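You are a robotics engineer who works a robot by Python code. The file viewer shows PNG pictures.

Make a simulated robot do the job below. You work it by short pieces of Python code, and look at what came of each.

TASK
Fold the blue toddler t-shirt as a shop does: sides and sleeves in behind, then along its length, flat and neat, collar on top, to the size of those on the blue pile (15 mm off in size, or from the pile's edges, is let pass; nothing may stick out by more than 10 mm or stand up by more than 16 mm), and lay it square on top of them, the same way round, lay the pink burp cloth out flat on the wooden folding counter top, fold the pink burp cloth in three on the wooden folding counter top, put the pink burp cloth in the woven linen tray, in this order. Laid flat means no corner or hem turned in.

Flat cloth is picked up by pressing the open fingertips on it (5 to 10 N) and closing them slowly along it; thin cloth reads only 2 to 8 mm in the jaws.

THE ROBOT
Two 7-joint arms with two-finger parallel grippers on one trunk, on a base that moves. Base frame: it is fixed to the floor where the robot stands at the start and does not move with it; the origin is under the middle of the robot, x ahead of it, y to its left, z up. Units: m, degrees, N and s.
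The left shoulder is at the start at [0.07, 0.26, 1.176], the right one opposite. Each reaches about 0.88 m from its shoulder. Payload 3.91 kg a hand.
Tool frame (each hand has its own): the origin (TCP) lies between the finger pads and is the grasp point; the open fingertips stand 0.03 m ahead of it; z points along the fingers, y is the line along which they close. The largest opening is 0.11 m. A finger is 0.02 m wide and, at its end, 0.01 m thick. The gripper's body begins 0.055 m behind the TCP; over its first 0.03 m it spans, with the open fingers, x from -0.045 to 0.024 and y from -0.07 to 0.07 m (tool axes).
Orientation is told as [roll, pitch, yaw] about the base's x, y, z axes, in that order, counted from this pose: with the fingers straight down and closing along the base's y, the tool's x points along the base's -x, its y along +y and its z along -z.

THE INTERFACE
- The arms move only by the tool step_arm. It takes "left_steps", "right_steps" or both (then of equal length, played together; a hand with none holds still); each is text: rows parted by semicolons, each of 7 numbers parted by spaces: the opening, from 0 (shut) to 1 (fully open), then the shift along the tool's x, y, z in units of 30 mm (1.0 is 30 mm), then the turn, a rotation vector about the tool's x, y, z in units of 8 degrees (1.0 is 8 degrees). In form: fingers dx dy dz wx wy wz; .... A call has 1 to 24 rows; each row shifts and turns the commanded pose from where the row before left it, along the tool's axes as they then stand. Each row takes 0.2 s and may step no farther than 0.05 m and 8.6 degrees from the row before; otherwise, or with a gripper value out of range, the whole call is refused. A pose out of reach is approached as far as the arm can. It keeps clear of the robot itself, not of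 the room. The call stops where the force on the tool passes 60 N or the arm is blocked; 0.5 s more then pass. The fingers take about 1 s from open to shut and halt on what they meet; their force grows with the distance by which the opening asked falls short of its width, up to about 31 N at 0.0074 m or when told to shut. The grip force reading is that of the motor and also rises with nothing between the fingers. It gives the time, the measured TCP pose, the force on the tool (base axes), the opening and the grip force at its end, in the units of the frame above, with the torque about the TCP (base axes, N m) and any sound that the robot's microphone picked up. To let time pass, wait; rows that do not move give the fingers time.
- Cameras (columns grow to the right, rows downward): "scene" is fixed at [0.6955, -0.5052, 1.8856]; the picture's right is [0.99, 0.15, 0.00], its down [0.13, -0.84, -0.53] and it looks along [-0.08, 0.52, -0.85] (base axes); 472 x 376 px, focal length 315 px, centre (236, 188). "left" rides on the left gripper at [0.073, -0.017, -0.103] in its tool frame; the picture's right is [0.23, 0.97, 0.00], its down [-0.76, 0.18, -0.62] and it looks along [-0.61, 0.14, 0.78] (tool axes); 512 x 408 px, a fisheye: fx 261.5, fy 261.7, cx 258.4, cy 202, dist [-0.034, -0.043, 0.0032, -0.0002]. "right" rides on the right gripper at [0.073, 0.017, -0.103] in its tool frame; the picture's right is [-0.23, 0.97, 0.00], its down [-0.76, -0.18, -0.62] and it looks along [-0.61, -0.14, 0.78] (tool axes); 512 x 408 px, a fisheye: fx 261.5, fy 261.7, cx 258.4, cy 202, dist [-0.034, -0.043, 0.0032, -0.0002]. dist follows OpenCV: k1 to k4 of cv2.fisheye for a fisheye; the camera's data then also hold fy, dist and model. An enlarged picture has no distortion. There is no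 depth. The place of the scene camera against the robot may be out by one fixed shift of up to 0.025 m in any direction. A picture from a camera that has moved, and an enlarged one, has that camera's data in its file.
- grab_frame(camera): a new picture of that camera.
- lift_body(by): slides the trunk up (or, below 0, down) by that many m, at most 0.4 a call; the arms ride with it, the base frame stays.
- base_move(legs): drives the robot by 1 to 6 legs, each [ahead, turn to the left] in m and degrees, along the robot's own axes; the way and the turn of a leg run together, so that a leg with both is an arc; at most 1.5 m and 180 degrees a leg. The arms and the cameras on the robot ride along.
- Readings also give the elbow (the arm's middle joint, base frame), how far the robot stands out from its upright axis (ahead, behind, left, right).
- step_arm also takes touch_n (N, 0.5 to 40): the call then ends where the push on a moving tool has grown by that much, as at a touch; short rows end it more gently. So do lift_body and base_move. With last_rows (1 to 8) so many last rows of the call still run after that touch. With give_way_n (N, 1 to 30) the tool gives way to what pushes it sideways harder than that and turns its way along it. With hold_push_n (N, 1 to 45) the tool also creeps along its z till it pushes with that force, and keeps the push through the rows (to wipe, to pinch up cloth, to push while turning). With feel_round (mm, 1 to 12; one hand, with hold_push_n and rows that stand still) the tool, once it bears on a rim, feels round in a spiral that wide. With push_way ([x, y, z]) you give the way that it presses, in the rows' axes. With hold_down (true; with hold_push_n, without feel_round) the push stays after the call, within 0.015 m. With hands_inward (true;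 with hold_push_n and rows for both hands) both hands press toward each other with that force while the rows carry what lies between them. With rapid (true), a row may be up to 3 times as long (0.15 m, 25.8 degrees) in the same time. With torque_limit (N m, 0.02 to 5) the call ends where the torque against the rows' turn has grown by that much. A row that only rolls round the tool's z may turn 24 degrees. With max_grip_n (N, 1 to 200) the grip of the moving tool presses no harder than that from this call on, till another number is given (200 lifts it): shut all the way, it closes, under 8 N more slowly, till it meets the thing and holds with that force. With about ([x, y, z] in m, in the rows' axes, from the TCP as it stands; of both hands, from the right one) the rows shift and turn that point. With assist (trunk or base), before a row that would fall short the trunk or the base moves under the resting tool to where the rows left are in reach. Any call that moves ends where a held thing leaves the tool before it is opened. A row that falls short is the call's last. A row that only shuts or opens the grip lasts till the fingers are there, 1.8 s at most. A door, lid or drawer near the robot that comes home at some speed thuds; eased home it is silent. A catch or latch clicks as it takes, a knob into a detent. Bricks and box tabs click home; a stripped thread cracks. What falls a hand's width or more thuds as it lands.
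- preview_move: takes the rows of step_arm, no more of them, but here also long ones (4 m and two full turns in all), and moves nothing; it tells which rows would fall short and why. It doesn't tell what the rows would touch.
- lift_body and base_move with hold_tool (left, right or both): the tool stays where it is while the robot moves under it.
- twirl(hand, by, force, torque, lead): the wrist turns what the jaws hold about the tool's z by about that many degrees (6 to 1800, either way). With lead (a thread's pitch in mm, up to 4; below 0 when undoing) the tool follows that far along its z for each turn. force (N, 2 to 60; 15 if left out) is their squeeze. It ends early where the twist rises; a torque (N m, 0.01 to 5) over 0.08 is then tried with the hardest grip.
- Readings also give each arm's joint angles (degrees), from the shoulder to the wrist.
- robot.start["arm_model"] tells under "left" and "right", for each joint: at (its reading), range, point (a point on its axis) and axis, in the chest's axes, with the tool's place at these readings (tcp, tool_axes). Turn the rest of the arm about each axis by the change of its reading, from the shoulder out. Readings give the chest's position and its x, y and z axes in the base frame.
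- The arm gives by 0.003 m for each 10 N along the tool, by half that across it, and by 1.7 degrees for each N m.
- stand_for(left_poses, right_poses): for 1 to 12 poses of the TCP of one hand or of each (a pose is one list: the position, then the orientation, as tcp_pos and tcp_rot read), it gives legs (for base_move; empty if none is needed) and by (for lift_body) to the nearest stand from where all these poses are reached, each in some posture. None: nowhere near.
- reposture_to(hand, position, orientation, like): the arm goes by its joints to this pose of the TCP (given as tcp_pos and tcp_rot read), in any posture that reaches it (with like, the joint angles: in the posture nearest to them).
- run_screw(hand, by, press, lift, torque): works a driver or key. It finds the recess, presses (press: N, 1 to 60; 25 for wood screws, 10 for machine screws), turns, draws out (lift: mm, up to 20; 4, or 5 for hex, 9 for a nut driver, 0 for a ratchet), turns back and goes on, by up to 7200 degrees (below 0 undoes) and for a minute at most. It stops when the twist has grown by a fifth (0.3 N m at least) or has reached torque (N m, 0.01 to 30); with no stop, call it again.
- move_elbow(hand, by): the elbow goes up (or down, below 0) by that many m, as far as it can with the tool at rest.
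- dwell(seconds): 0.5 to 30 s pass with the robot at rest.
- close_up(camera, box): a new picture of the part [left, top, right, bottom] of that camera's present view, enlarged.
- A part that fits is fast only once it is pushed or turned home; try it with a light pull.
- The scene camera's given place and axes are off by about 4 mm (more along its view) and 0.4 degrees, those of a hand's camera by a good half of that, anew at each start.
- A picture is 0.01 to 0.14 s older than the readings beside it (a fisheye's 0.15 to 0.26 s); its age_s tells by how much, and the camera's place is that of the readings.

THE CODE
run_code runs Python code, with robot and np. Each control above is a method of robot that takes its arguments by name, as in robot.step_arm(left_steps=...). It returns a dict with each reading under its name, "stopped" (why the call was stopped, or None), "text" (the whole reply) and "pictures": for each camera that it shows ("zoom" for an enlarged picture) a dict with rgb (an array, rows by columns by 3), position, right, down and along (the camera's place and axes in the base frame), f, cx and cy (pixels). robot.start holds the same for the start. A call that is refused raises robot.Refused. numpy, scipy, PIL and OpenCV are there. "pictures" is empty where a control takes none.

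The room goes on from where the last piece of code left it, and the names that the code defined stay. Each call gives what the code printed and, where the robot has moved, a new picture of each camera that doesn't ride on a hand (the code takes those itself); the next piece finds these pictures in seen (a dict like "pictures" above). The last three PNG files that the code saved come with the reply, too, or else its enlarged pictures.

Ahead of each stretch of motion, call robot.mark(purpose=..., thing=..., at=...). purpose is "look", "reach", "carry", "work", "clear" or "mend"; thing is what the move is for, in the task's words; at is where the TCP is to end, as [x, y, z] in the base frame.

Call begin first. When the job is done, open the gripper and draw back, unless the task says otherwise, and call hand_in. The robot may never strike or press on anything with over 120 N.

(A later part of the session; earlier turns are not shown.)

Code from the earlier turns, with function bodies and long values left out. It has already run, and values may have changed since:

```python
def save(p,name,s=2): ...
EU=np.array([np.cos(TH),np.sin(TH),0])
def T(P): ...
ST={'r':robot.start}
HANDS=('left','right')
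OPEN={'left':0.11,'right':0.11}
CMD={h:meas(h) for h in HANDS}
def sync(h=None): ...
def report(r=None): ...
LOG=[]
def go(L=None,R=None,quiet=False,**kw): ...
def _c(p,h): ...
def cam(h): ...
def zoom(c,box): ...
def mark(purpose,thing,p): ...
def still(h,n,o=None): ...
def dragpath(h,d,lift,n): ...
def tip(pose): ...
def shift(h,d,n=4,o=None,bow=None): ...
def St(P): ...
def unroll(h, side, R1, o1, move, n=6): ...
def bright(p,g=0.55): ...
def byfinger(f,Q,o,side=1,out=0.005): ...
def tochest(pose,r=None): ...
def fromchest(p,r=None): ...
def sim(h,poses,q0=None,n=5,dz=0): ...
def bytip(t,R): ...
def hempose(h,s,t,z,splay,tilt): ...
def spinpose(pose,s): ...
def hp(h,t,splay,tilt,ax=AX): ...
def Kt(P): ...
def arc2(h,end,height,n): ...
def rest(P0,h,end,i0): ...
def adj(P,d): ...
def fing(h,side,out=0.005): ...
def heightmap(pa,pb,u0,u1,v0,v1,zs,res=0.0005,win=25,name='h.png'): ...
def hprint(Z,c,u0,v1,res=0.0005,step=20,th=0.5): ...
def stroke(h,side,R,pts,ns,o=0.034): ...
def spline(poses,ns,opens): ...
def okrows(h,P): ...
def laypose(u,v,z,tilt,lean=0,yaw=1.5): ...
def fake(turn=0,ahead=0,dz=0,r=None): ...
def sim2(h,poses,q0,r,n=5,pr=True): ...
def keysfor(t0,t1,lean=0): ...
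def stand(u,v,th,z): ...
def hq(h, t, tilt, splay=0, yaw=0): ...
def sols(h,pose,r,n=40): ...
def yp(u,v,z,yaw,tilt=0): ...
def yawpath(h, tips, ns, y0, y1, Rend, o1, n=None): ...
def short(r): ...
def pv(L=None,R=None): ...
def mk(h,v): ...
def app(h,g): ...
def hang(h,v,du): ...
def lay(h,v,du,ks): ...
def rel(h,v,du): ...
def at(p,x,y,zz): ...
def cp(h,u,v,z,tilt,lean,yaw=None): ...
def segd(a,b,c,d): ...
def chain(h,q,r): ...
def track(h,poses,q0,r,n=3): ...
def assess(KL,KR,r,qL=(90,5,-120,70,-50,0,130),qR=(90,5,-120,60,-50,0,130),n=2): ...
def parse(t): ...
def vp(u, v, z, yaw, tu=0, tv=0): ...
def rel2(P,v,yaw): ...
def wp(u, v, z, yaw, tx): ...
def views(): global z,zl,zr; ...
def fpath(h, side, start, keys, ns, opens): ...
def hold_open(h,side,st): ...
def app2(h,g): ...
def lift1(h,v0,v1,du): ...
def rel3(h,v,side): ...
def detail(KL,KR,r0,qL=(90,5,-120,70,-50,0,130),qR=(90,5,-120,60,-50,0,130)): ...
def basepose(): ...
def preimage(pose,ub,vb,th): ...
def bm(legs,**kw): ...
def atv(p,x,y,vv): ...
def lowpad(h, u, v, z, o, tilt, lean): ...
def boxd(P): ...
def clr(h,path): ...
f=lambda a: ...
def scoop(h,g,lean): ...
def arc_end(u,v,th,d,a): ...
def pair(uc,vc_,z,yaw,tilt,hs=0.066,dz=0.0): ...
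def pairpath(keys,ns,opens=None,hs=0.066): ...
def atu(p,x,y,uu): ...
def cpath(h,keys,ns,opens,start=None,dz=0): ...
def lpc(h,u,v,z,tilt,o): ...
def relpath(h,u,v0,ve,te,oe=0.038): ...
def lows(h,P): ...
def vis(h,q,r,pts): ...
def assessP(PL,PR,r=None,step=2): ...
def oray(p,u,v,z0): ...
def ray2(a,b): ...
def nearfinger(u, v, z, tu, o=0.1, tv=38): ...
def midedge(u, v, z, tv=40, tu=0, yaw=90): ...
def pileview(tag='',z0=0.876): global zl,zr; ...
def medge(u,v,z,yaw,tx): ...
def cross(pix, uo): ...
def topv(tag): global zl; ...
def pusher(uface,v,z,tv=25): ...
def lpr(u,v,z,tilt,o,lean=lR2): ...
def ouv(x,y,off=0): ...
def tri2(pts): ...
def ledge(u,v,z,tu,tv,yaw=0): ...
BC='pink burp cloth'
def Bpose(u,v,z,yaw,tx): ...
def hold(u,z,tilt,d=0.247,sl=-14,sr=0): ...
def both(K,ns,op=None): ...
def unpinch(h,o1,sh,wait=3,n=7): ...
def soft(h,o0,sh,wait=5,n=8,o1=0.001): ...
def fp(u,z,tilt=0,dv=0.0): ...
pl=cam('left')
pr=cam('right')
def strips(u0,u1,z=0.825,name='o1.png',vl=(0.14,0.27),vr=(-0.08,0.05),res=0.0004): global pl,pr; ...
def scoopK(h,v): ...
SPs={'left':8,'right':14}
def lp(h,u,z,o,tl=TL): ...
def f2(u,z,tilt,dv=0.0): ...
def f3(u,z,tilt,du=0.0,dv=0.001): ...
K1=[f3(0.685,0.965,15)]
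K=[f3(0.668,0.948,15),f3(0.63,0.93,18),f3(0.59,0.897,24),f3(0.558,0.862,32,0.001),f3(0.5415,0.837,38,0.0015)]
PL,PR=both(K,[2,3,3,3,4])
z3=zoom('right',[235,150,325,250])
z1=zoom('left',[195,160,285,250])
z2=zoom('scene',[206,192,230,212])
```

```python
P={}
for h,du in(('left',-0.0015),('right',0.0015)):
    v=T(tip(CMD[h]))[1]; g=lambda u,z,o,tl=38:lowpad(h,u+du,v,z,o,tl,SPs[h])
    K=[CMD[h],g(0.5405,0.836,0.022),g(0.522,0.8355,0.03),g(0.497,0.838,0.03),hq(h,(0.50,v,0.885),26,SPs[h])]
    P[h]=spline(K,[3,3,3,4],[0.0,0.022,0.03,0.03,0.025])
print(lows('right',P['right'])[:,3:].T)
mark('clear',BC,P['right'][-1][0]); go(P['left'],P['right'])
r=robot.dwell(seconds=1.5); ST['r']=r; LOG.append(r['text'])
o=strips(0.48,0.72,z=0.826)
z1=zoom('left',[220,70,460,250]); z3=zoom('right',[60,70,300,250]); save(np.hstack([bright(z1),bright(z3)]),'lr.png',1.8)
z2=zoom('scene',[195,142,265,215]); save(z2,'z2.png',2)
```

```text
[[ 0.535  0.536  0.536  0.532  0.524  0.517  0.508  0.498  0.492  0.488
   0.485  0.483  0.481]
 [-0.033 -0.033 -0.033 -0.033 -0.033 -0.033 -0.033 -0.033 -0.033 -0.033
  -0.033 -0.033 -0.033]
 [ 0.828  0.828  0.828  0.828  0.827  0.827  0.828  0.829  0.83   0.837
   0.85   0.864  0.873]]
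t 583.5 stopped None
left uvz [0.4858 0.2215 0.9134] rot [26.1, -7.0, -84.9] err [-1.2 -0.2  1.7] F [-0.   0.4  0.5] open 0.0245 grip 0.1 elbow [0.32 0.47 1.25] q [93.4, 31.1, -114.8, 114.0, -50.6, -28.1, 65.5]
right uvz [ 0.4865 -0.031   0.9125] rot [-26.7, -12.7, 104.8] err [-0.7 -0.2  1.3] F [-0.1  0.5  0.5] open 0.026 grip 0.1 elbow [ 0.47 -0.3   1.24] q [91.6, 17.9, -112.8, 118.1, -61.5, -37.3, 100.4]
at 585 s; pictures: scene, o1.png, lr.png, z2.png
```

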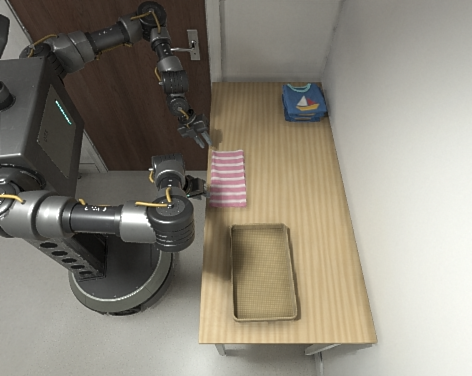

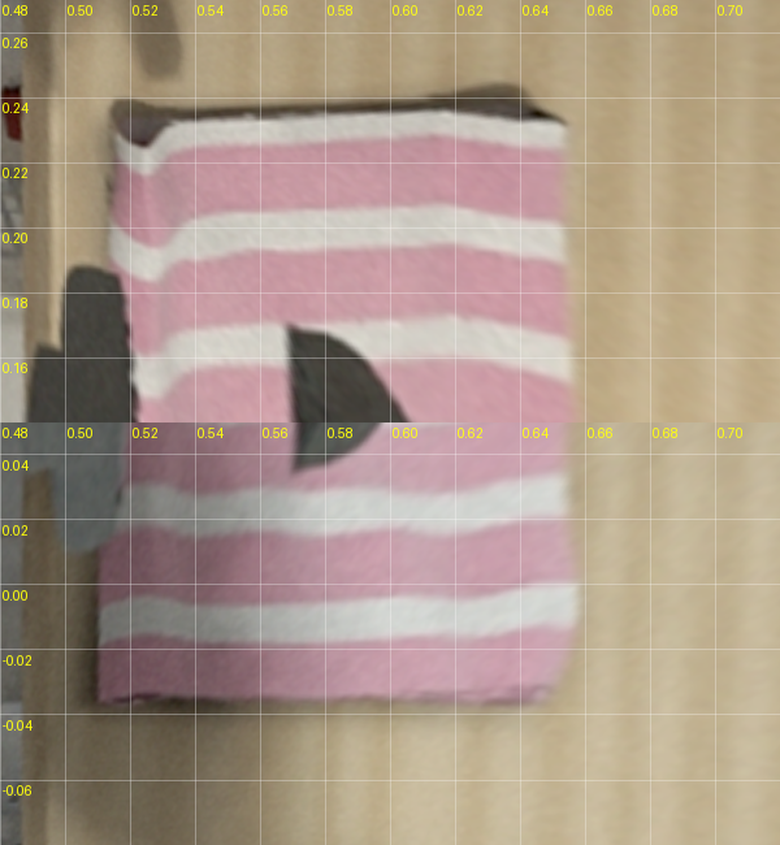

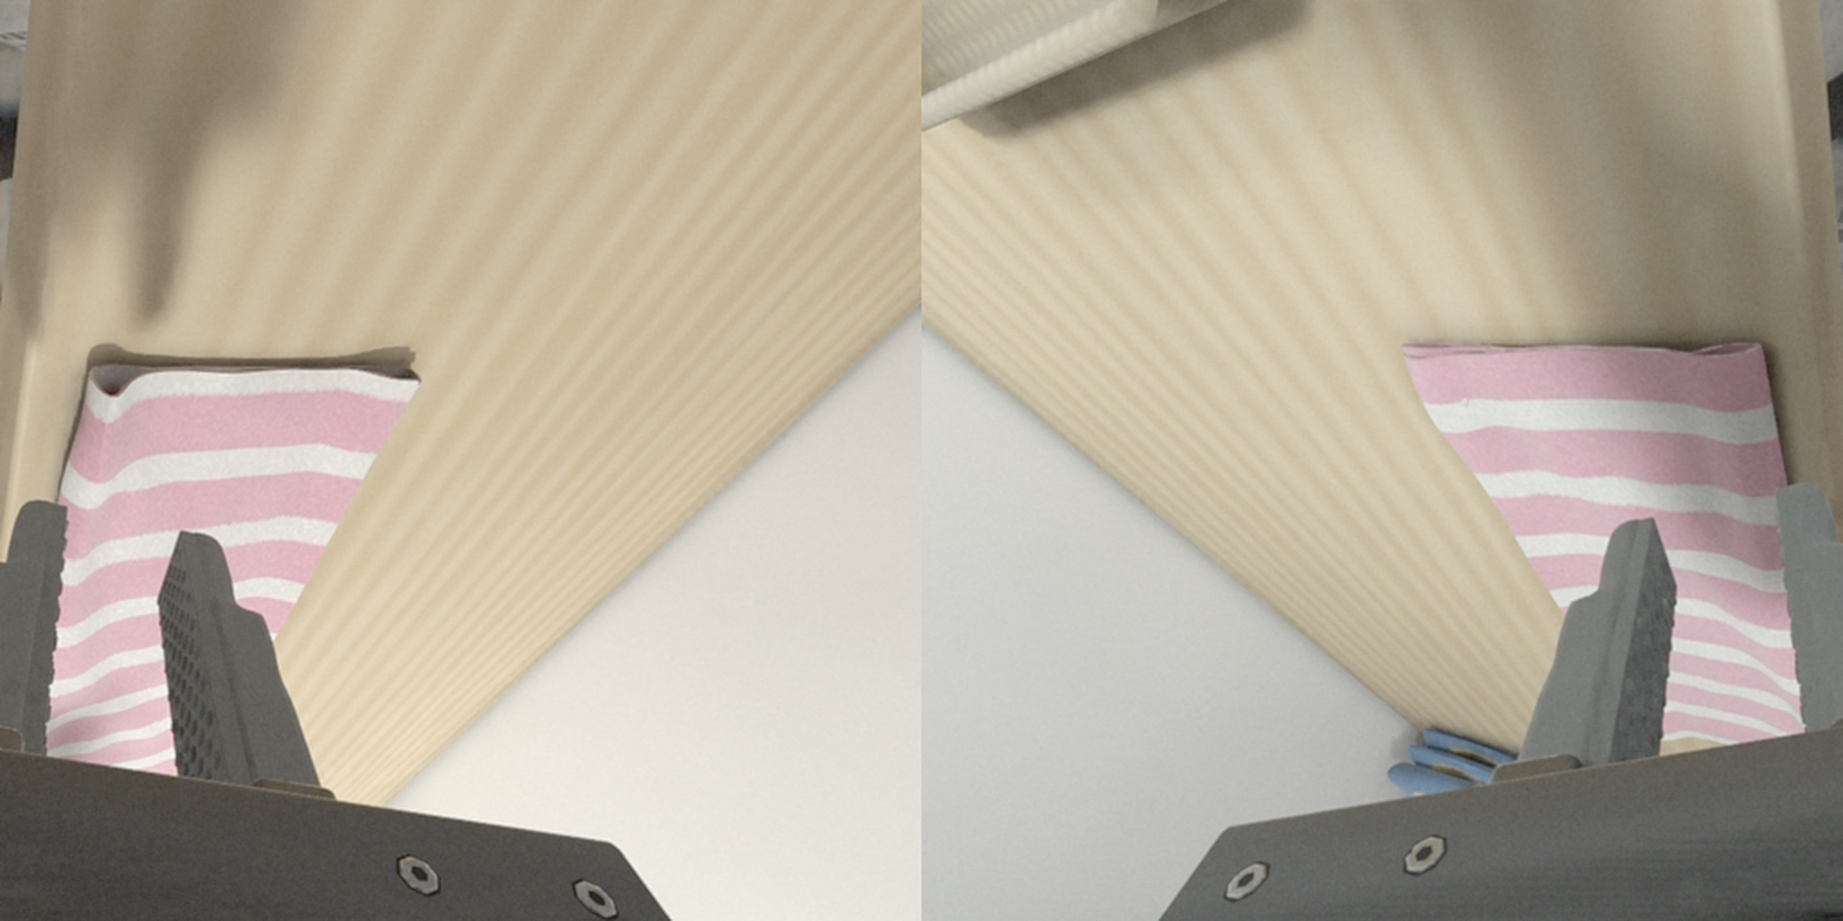

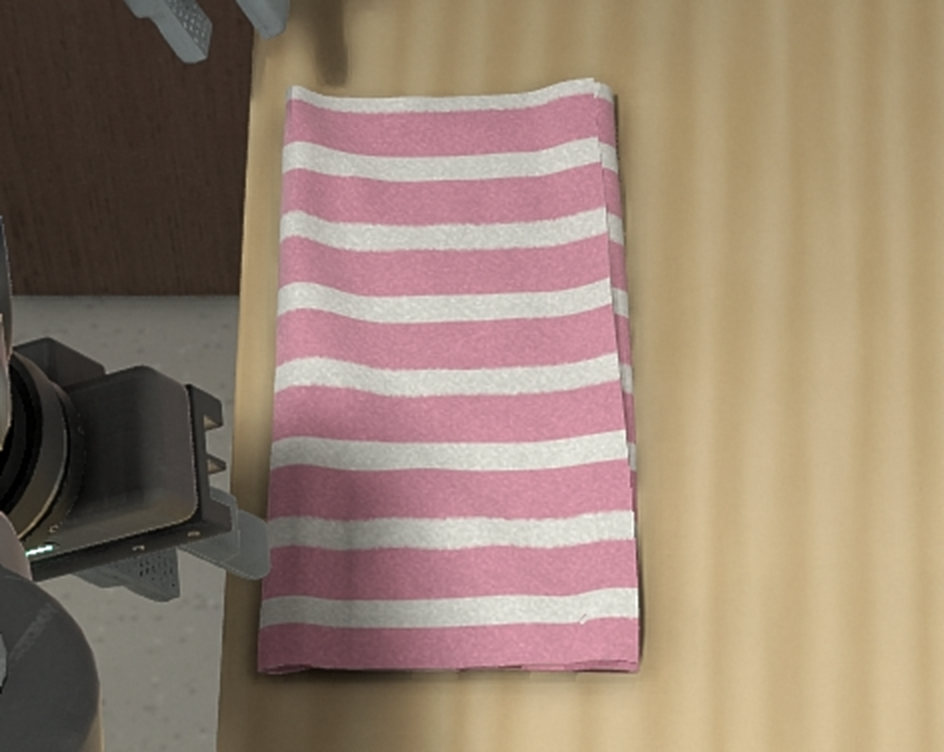

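```python
z1=zoom('left',[232,120,302,190]); z3=zoom('right',[225,110,295,180]); save(np.hstack([bright(z1),bright(z3)]),'lr.png',1.8)
z4=zoom('scene',[203,195,253,212]); save(z4,'z4.png',2)
z5=zoom('scene',[220,215,310,330]); save(z5,'z5.png',2)
```

```text
at 585 s; pictures: lr.png, z4.png, z5.png
```

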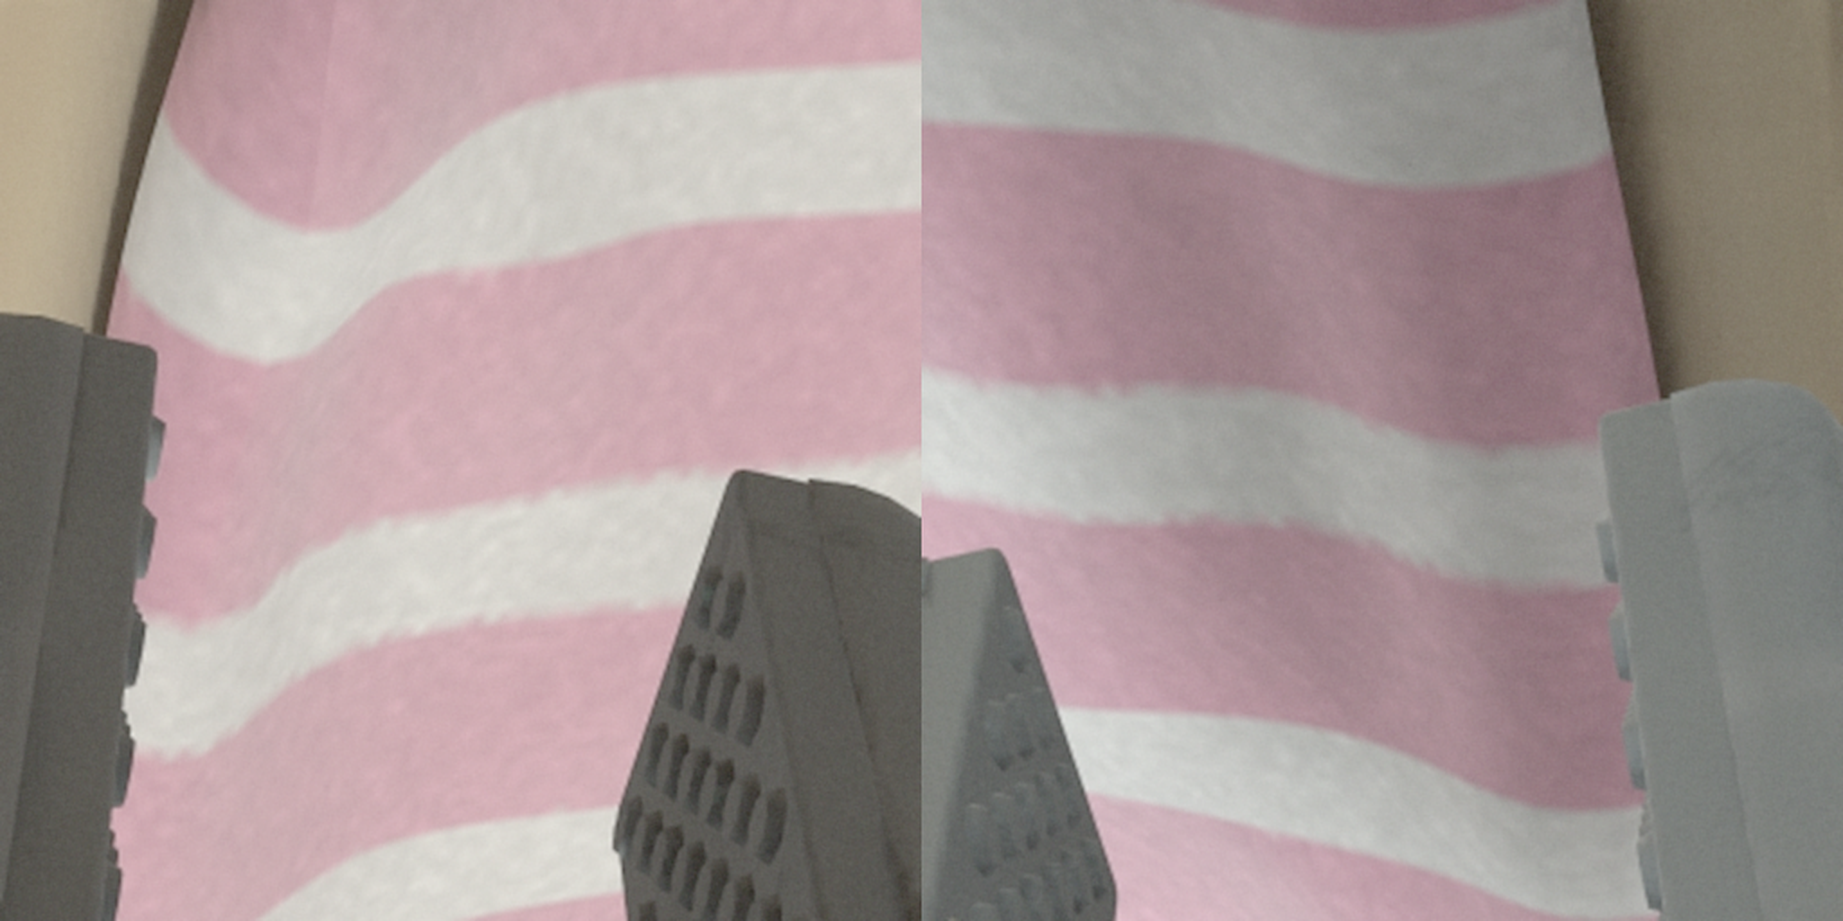

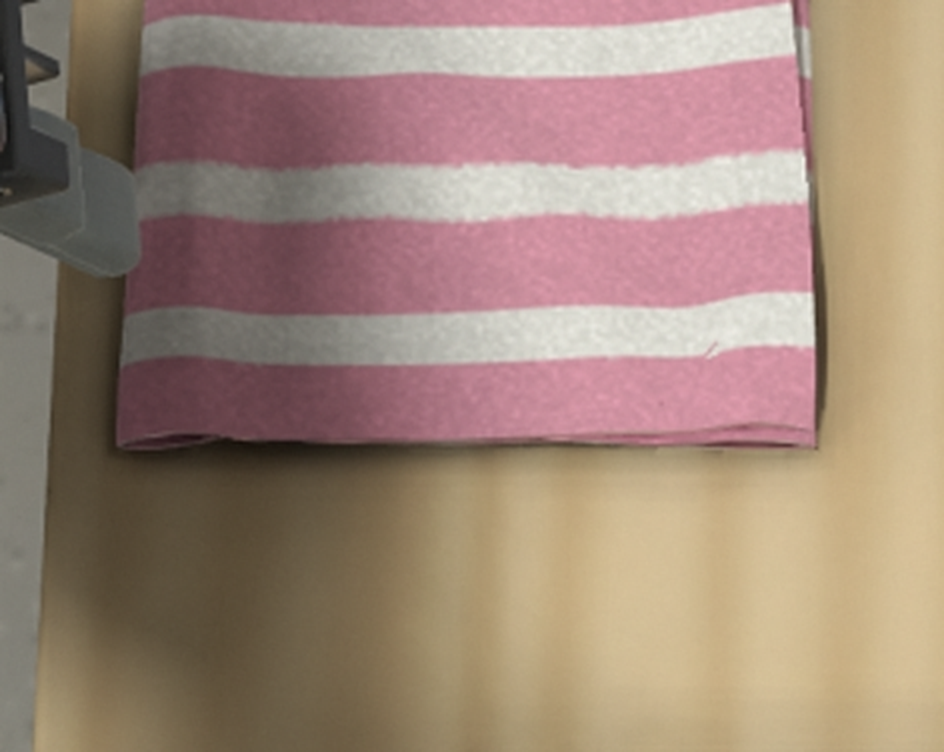

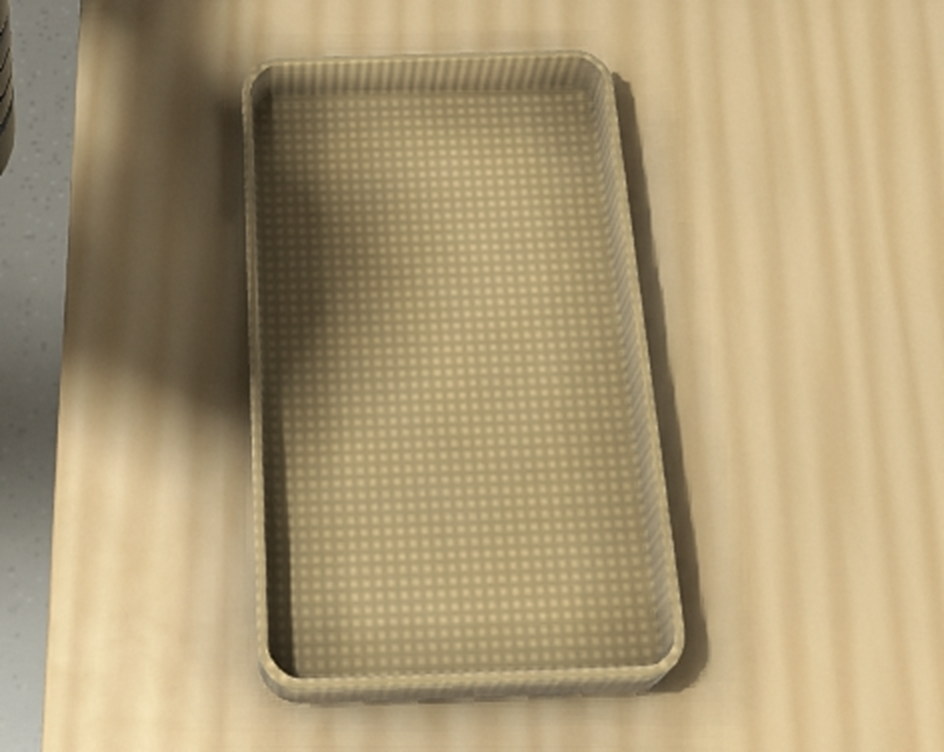

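```python
z1=zoom('left',[235,95,295,135]); z3=zoom('right',[235,90,295,130]); save(np.hstack([bright(z1),bright(z3)]),'lr.png',1.8)
z6=zoom('right',[0,0,220,160]); save(bright(z6),'z6.png',2)
for zz in(0.86,0.87):
    print(zz,[f(at(z5,x,y,zz)) for x,y in[(246,100),(612,85),(262,640),(682,630),(300,58),(570,52),(300,688),(640,676)]])
print('floor',[f(at(z5,x,y,0.825)) for x,y in[(275,97),(590,92),(600,130),(652,620)]])
print('outer bottom',[f(at(z5,x,y,0.821)) for x,y in[(300,702),(630,695)]])
```

```text
0.86 [[0.597, -0.152, 0.86], [0.796, -0.143, 0.86], [0.607, -0.429, 0.86], [0.805, -0.424, 0.86], [0.626, -0.127, 0.86], [0.775, -0.123, 0.86], [0.625, -0.45, 0.86], [0.783, -0.444, 0.86]]
0.87 [[0.597, -0.156, 0.87], [0.794, -0.148, 0.87], [0.607, -0.43, 0.87], [0.803, -0.426, 0.87], [0.626, -0.132, 0.87], [0.773, -0.128, 0.87], [0.625, -0.451, 0.87], [0.782, -0.446, 0.87]]
floor [[0.612, -0.134, 0.825], [0.789, -0.131, 0.825], [0.793, -0.154, 0.825], [0.797, -0.413, 0.825]]
outer bottom [[0.625, -0.45, 0.821], [0.784, -0.446, 0.821]]
at 585 s; pictures: lr.png, z6.png
```

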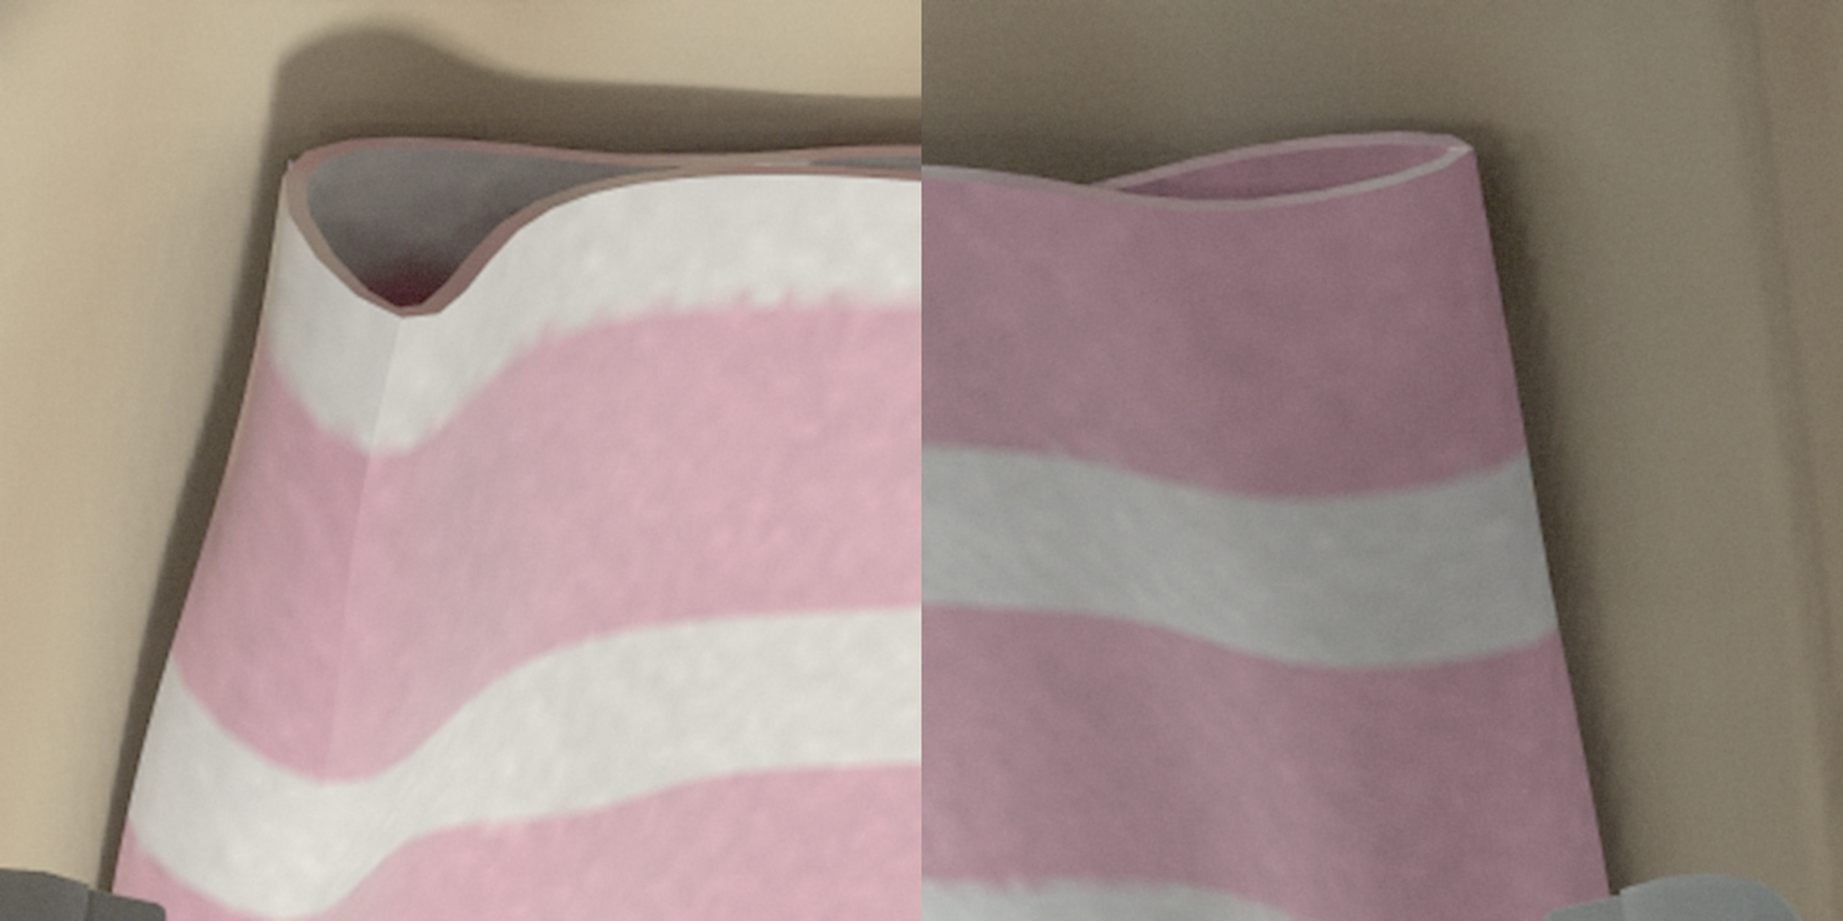

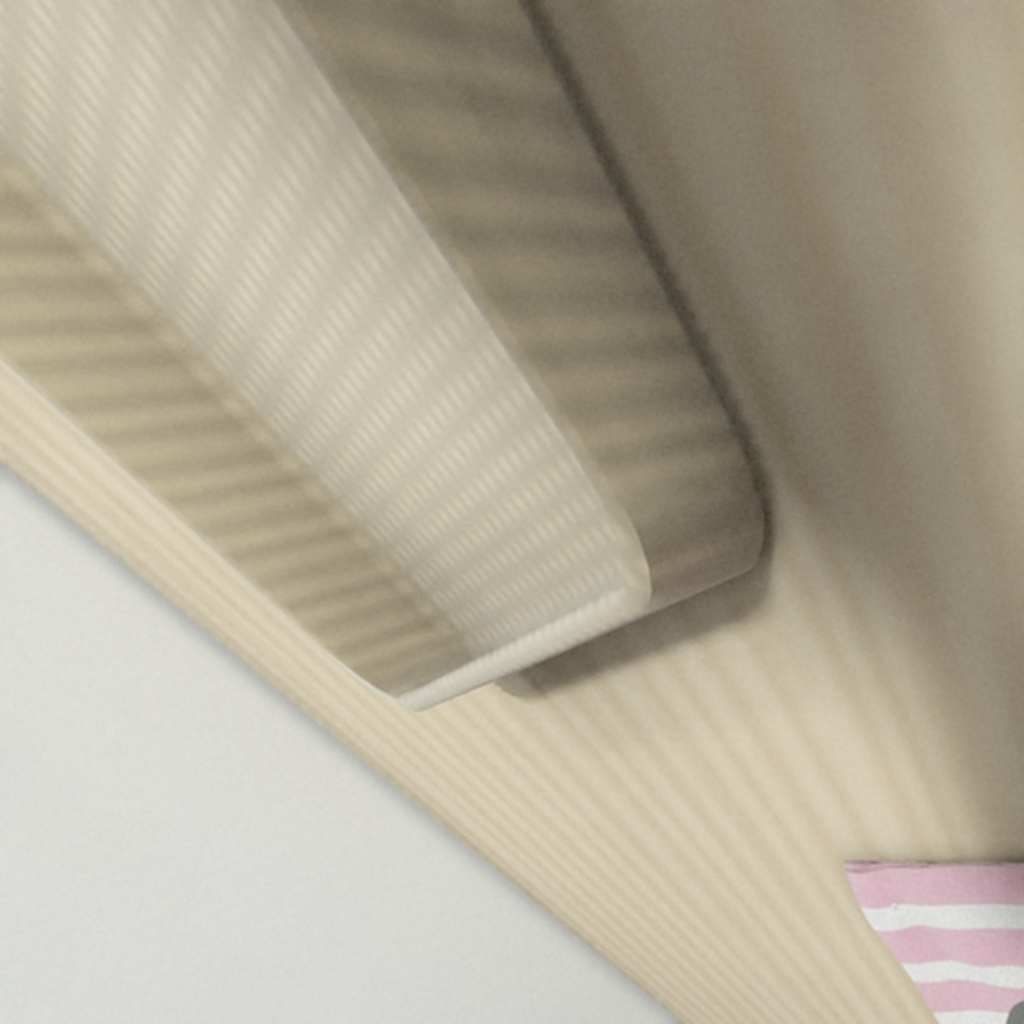

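```python
b0=at(z6,765,530,0.821); print('tray corner',b0,atu(z6,645,560,b0[0]))
sync(); OPEN['left']=0.025; OPEN['right']=0.025
Lq,Rq=hq('left',(0.585,0.208,0.831),0,2),hq('right',(0.585,-0.012,0.831),0,2)
mark('work',BC,Rq[0]-0.048*EU)
PL=spline([CMD['left'],hq('left',(0.572,0.21,0.862),5,3),Lq],[6,3],[0.025,0.03,0.03]); PR=spline([CMD['right'],hq('right',(0.572,-0.014,0.862),5,4),Rq],[6,3],[0.025,0.03,0.03])
assessP(PL,PR); go(PL,PR,quiet=True)
r=go(still('left',4)+shift('left',-0.016*EU,3),still('right',4)+shift('right',-0.016*EU,3),hold_push_n=5)
o=strips(0.46,0.70,z=0.826)
z1=zoom('left',[90,70,420,230]); z3=zoom('right',[100,70,430,230]); save(np.hstack([bright(z1),bright(z3)]),'lr.png',1.8)
```

```text
tray corner [ 0.602 -0.129  0.821] [ 0.602  -0.1308  0.86  ]
{'eL': 0.0, 'eR': 0.0, 'mL': 23.0, 'mR': 23.0, 'd': 0.122, 'wall': 0.152} end q [  90.    8. -119.   62.  -61.   13.   49.] [  91.    5. -118.   70.  -61.    9.   76.] elbows [0.38 0.33 1.23] [ 0.46 -0.21  1.23]
t 589.1 stopped None
left uvz [0.5691 0.2081 0.8541] rot [0.4, -2.0, -81.5] err [ 0.1 -0.9 -6.9] F [1.5 0.1 4.2] open 0.0304 grip 0.0 elbow [0.38 0.33 1.22] q [88.7, 7.7, -119.2, 62.7, -61.1, 12.9, 49.9]
right uvz [ 0.5689 -0.0132  0.8545] rot [-0.4, -2.1, 98.5] err [-0.1 -0.2 -6.5] F [0.9 0.9 3.6] open 0.0291 grip 0.1 elbow [ 0.46 -0.22  1.21] q [86.9, 5.3, -113.0, 68.9, -65.0, 5.6, 74.0]
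at 589 s; pictures: scene, t2.png, o1.png, lr.png
```

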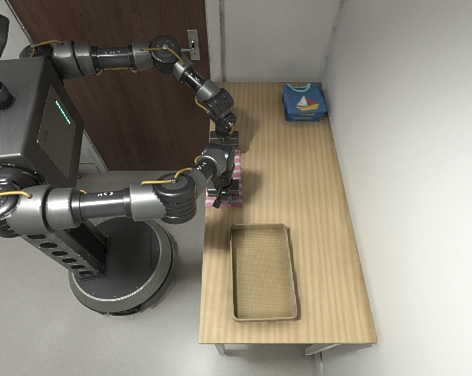

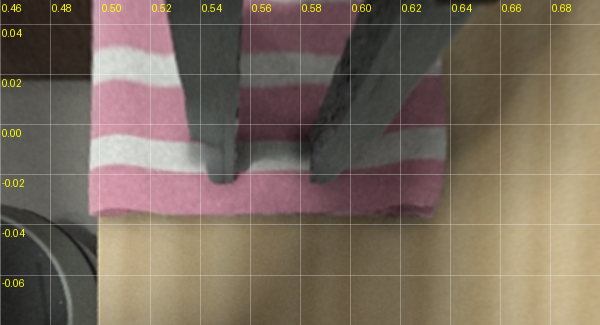

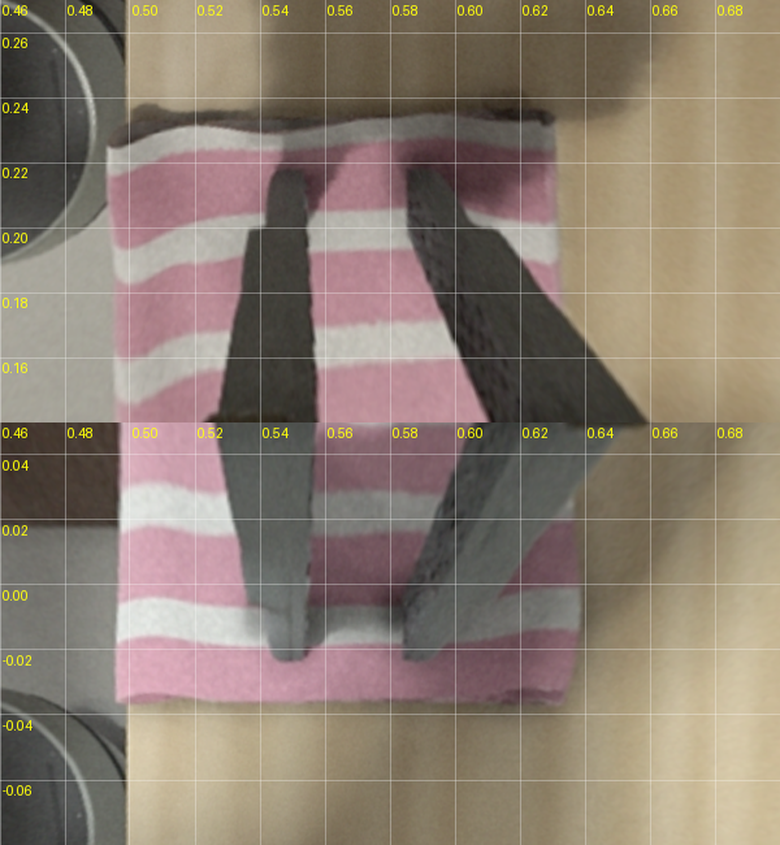

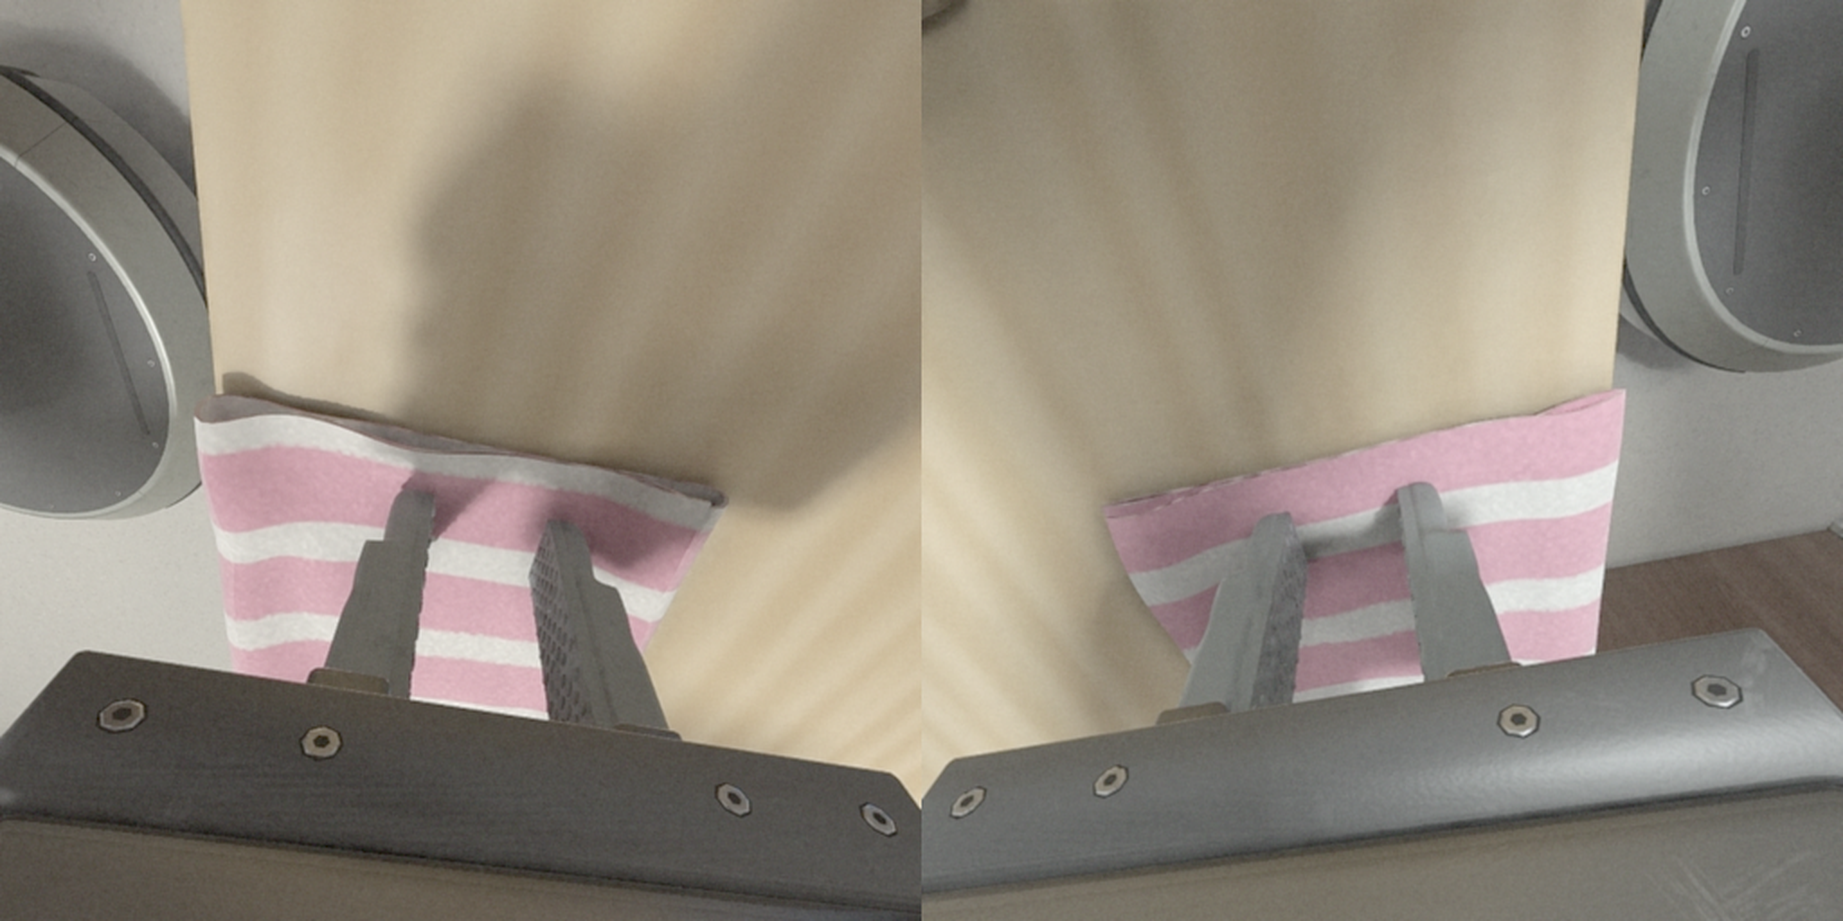

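```python
sync(); report()
strips(0.44,0.68)
z=zoom('scene',[195,142,265,215]); save(bright(z['rgb'],0.8),'z1.png')
save(np.hstack([pl['rgb'],pr['rgb']]),'h.png')
```

```text
t 589.1 stopped None
left uvz [0.5691 0.2081 0.8541] rot [0.4, -2.0, -81.5] err [0. 0. 0.] F [1.5 0.1 4.2] open 0.0304 grip 0.0 elbow [0.38 0.33 1.22] q [88.7, 7.7, -119.2, 62.7, -61.1, 12.9, 49.9]
right uvz [ 0.5689 -0.0132  0.8545] rot [-0.4, -2.1, 98.5] err [0. 0. 0.] F [0.9 0.9 3.6] open 0.0291 grip 0.1 elbow [ 0.46 -0.22  1.21] q [86.9, 5.3, -113.0, 68.9, -65.0, 5.6, 74.0]
at 589 s; pictures: t2.png, o1.png, z1.png
```

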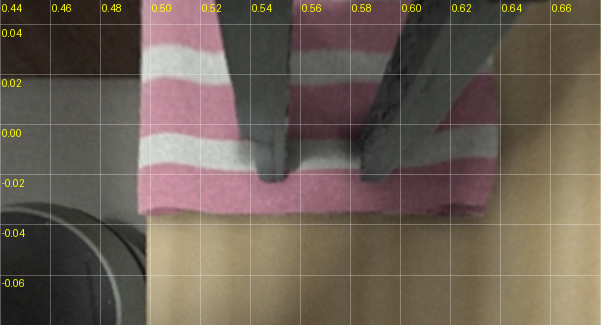

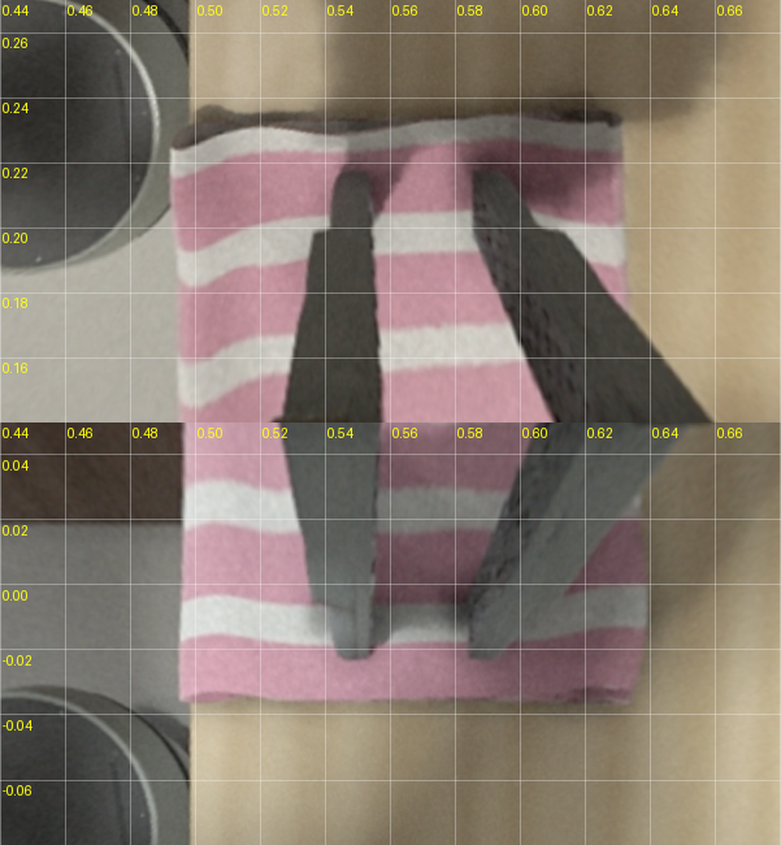

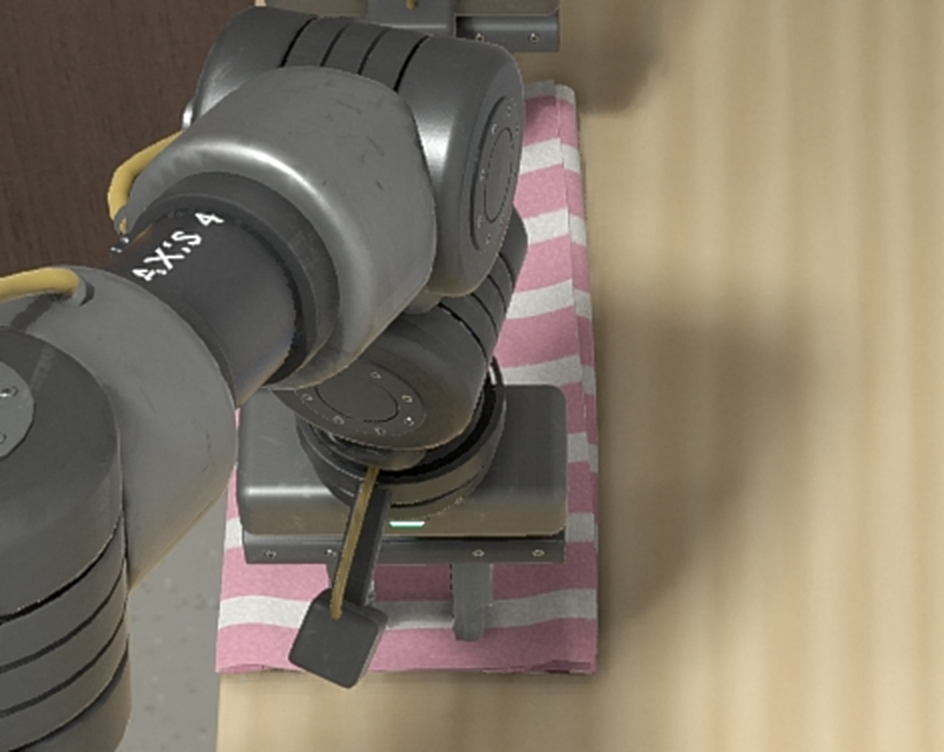

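```python
sync(); OPEN['left']=OPEN['right']=0.03
L=shift('left',-0.029*EU,5); R=shift('right',-0.032*EU,5)
mark('work','pink burp cloth',R[-1][0])
go(L,R,hold_push_n=5)
strips(0.42,0.66)
z=zoom('scene',[185,142,265,215]); save(bright(z['rgb'],0.8),'z1.png')
save(np.hstack([pl['rgb'],pr['rgb']]),'h.png')
```

```text
t 590.6 stopped None
left uvz [0.5403 0.2077 0.8541] rot [0.4, -2.1, -81.5] err [ 0.2 -0.4  0. ] F [1.4 0.4 4. ] open 0.0304 grip 0.1 elbow [0.38 0.36 1.22] q [89.0, 11.8, -117.0, 72.9, -61.7, 7.6, 54.7]
right uvz [ 0.5368 -0.0125  0.8543] rot [-0.4, -2.1, 98.5] err [-0.1  0.7 -0.2] F [1.4 0.5 4.9] open 0.029 grip 0.1 elbow [ 0.46 -0.23  1.21] q [86.5, 7.5, -111.0, 78.0, -66.2, 1.0, 80.0]
at 591 s; pictures: scene, t2.png, o1.png, z1.png
```

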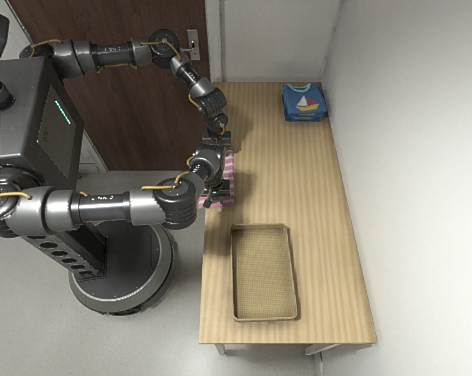

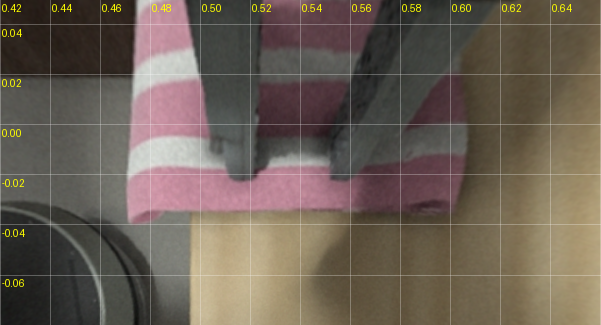

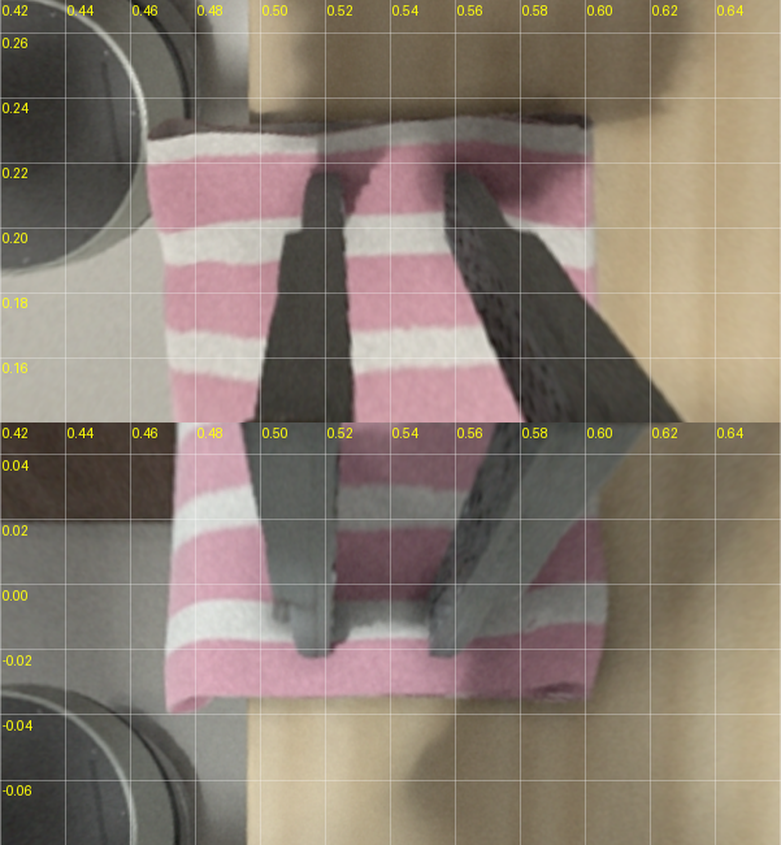

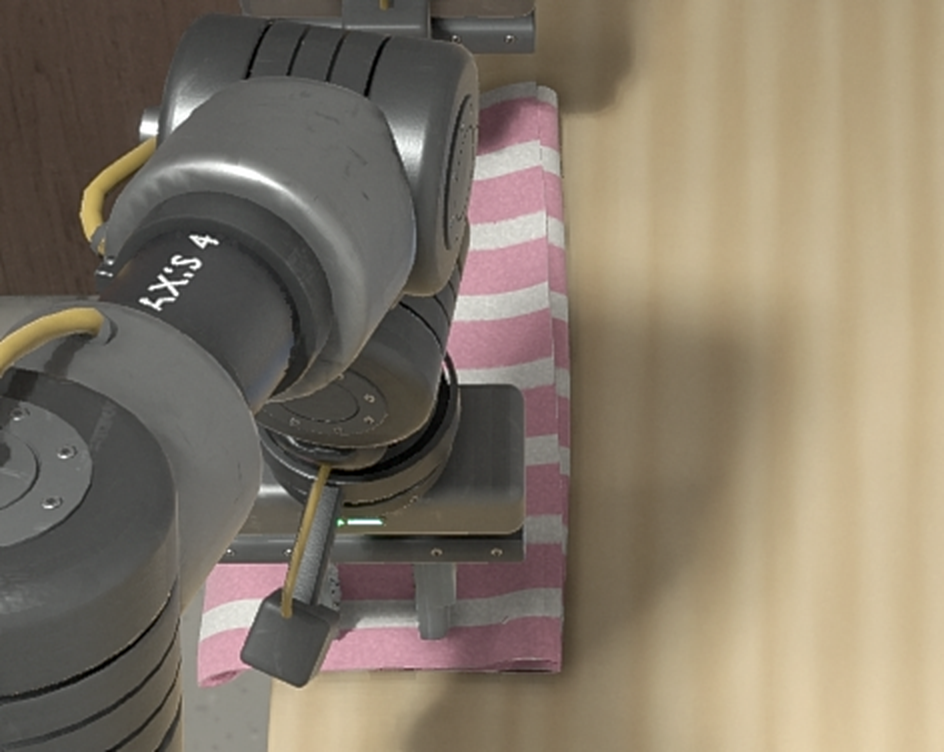

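```python
sync(); OPEN['left']=OPEN['right']=0.03
Vs={'left':0.216,'right':-0.024}; SPs={'left':8,'right':14}; TL=44
P={}
for h in HANDS:
    t0=T(tip(CMD[h])) if True else None
    print(h,np.round(t0,4))
    K=[CMD[h],hq(h,(t0[0]-0.004,t0[1],0.848),4,SPs[h]*0.15),hq(h,(0.492,Vs[h],0.868),26,SPs[h]*0.6),lp(h,0.438,0.826,0.074,41),lp(h,0.448,0.794,0.078)]
    P[h]=spline(K,[2,4,4,3],[0.03,0.032,0.055,0.074,0.078])
    print(lows(h,P[h]))
    print(okrows(h,P[h]) if 'okrows' in globals() else '')
print(pv(P['left'],P['right']))
```

```text
left [0.5405 0.2066 0.8241]
[[0.466 0.233 0.917 0.514 0.216 0.834]
 [0.461 0.232 0.927 0.511 0.217 0.846]
 [0.447 0.235 0.926 0.503 0.218 0.85 ]
 [0.428 0.239 0.923 0.488 0.221 0.852]
 [0.408 0.244 0.919 0.471 0.224 0.853]
 [0.393 0.247 0.912 0.459 0.226 0.851]
 [0.381 0.249 0.904 0.448 0.227 0.846]
 [0.371 0.25  0.892 0.439 0.227 0.838]
 [0.363 0.251 0.879 0.432 0.226 0.828]
 [0.36  0.252 0.865 0.431 0.226 0.818]
 [0.362 0.252 0.854 0.434 0.226 0.807]
 [0.366 0.252 0.84  0.438 0.226 0.795]
 [0.37  0.252 0.831 0.442 0.226 0.786]]
(np.float64(0.0179), np.float64(5.57))
right [ 0.537  -0.0114  0.8243]
[[ 0.463 -0.038  0.917  0.511 -0.021  0.834]
 [ 0.457 -0.039  0.927  0.507 -0.021  0.846]
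 [ 0.444 -0.043  0.925  0.5   -0.023  0.849]
 [ 0.427 -0.049  0.922  0.486 -0.027  0.852]
 [ 0.408 -0.056  0.917  0.47  -0.032  0.852]
 [ 0.394 -0.06   0.91   0.459 -0.034  0.85 ]
 [ 0.383 -0.063  0.901  0.449 -0.034  0.845]
 [ 0.372 -0.065  0.89   0.439 -0.035  0.837]
 [ 0.365 -0.067  0.876  0.433 -0.034  0.827]
 [ 0.363 -0.068  0.862  0.432 -0.034  0.818]
 [ 0.365 -0.068  0.851  0.434 -0.034  0.807]
 [ 0.369 -0.068  0.837  0.439 -0.034  0.794]
 [ 0.372 -0.068  0.828  0.442 -0.034  0.785]]
(np.float64(0.0171), np.float64(5.72))
OK
at 591 s; pictures: scene
```

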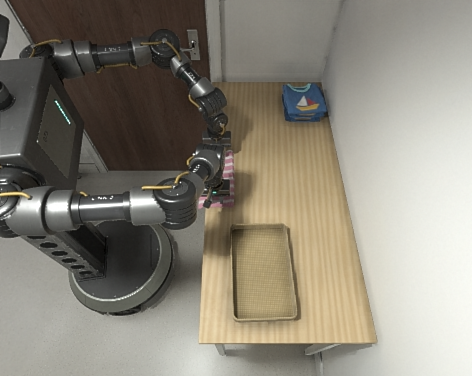

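```python
mark('reach','pink burp cloth',P['right'][-1][0])
go(P['left'],P['right'])
pl=cam('left'); pr=cam('right')
save(bright(np.hstack([pl['rgb'],pr['rgb']]),0.75),'h.png',1.5)
z=zoom('scene',[185,142,265,215]); save(bright(z['rgb'],0.8),'z1.png')
```

```text
t 593.5 stopped None
left uvz [0.4545 0.2212 0.8395] rot [44.1, -5.7, -86.8] err [-0.9  1.  -3. ] F [0.3 0.7 1.4] open 0.0776 grip 0.0 elbow [0.27 0.51 1.14] q [73.2, 38.7, -118.4, 118.2, -10.7, -58.4, 27.0]
right uvz [ 0.4556 -0.0312  0.8404] rot [-44.6, -9.9, 108.4] err [-0.2  0.1 -1.6] F [-0.1  0.2  0.9] open 0.0778 grip 0.0 elbow [ 0.46 -0.2   1.18] q [83.8, 1.4, -131.5, 117.1, -71.2, -67.6, 126.4]
at 594 s; pictures: scene, h.png, z1.png
```

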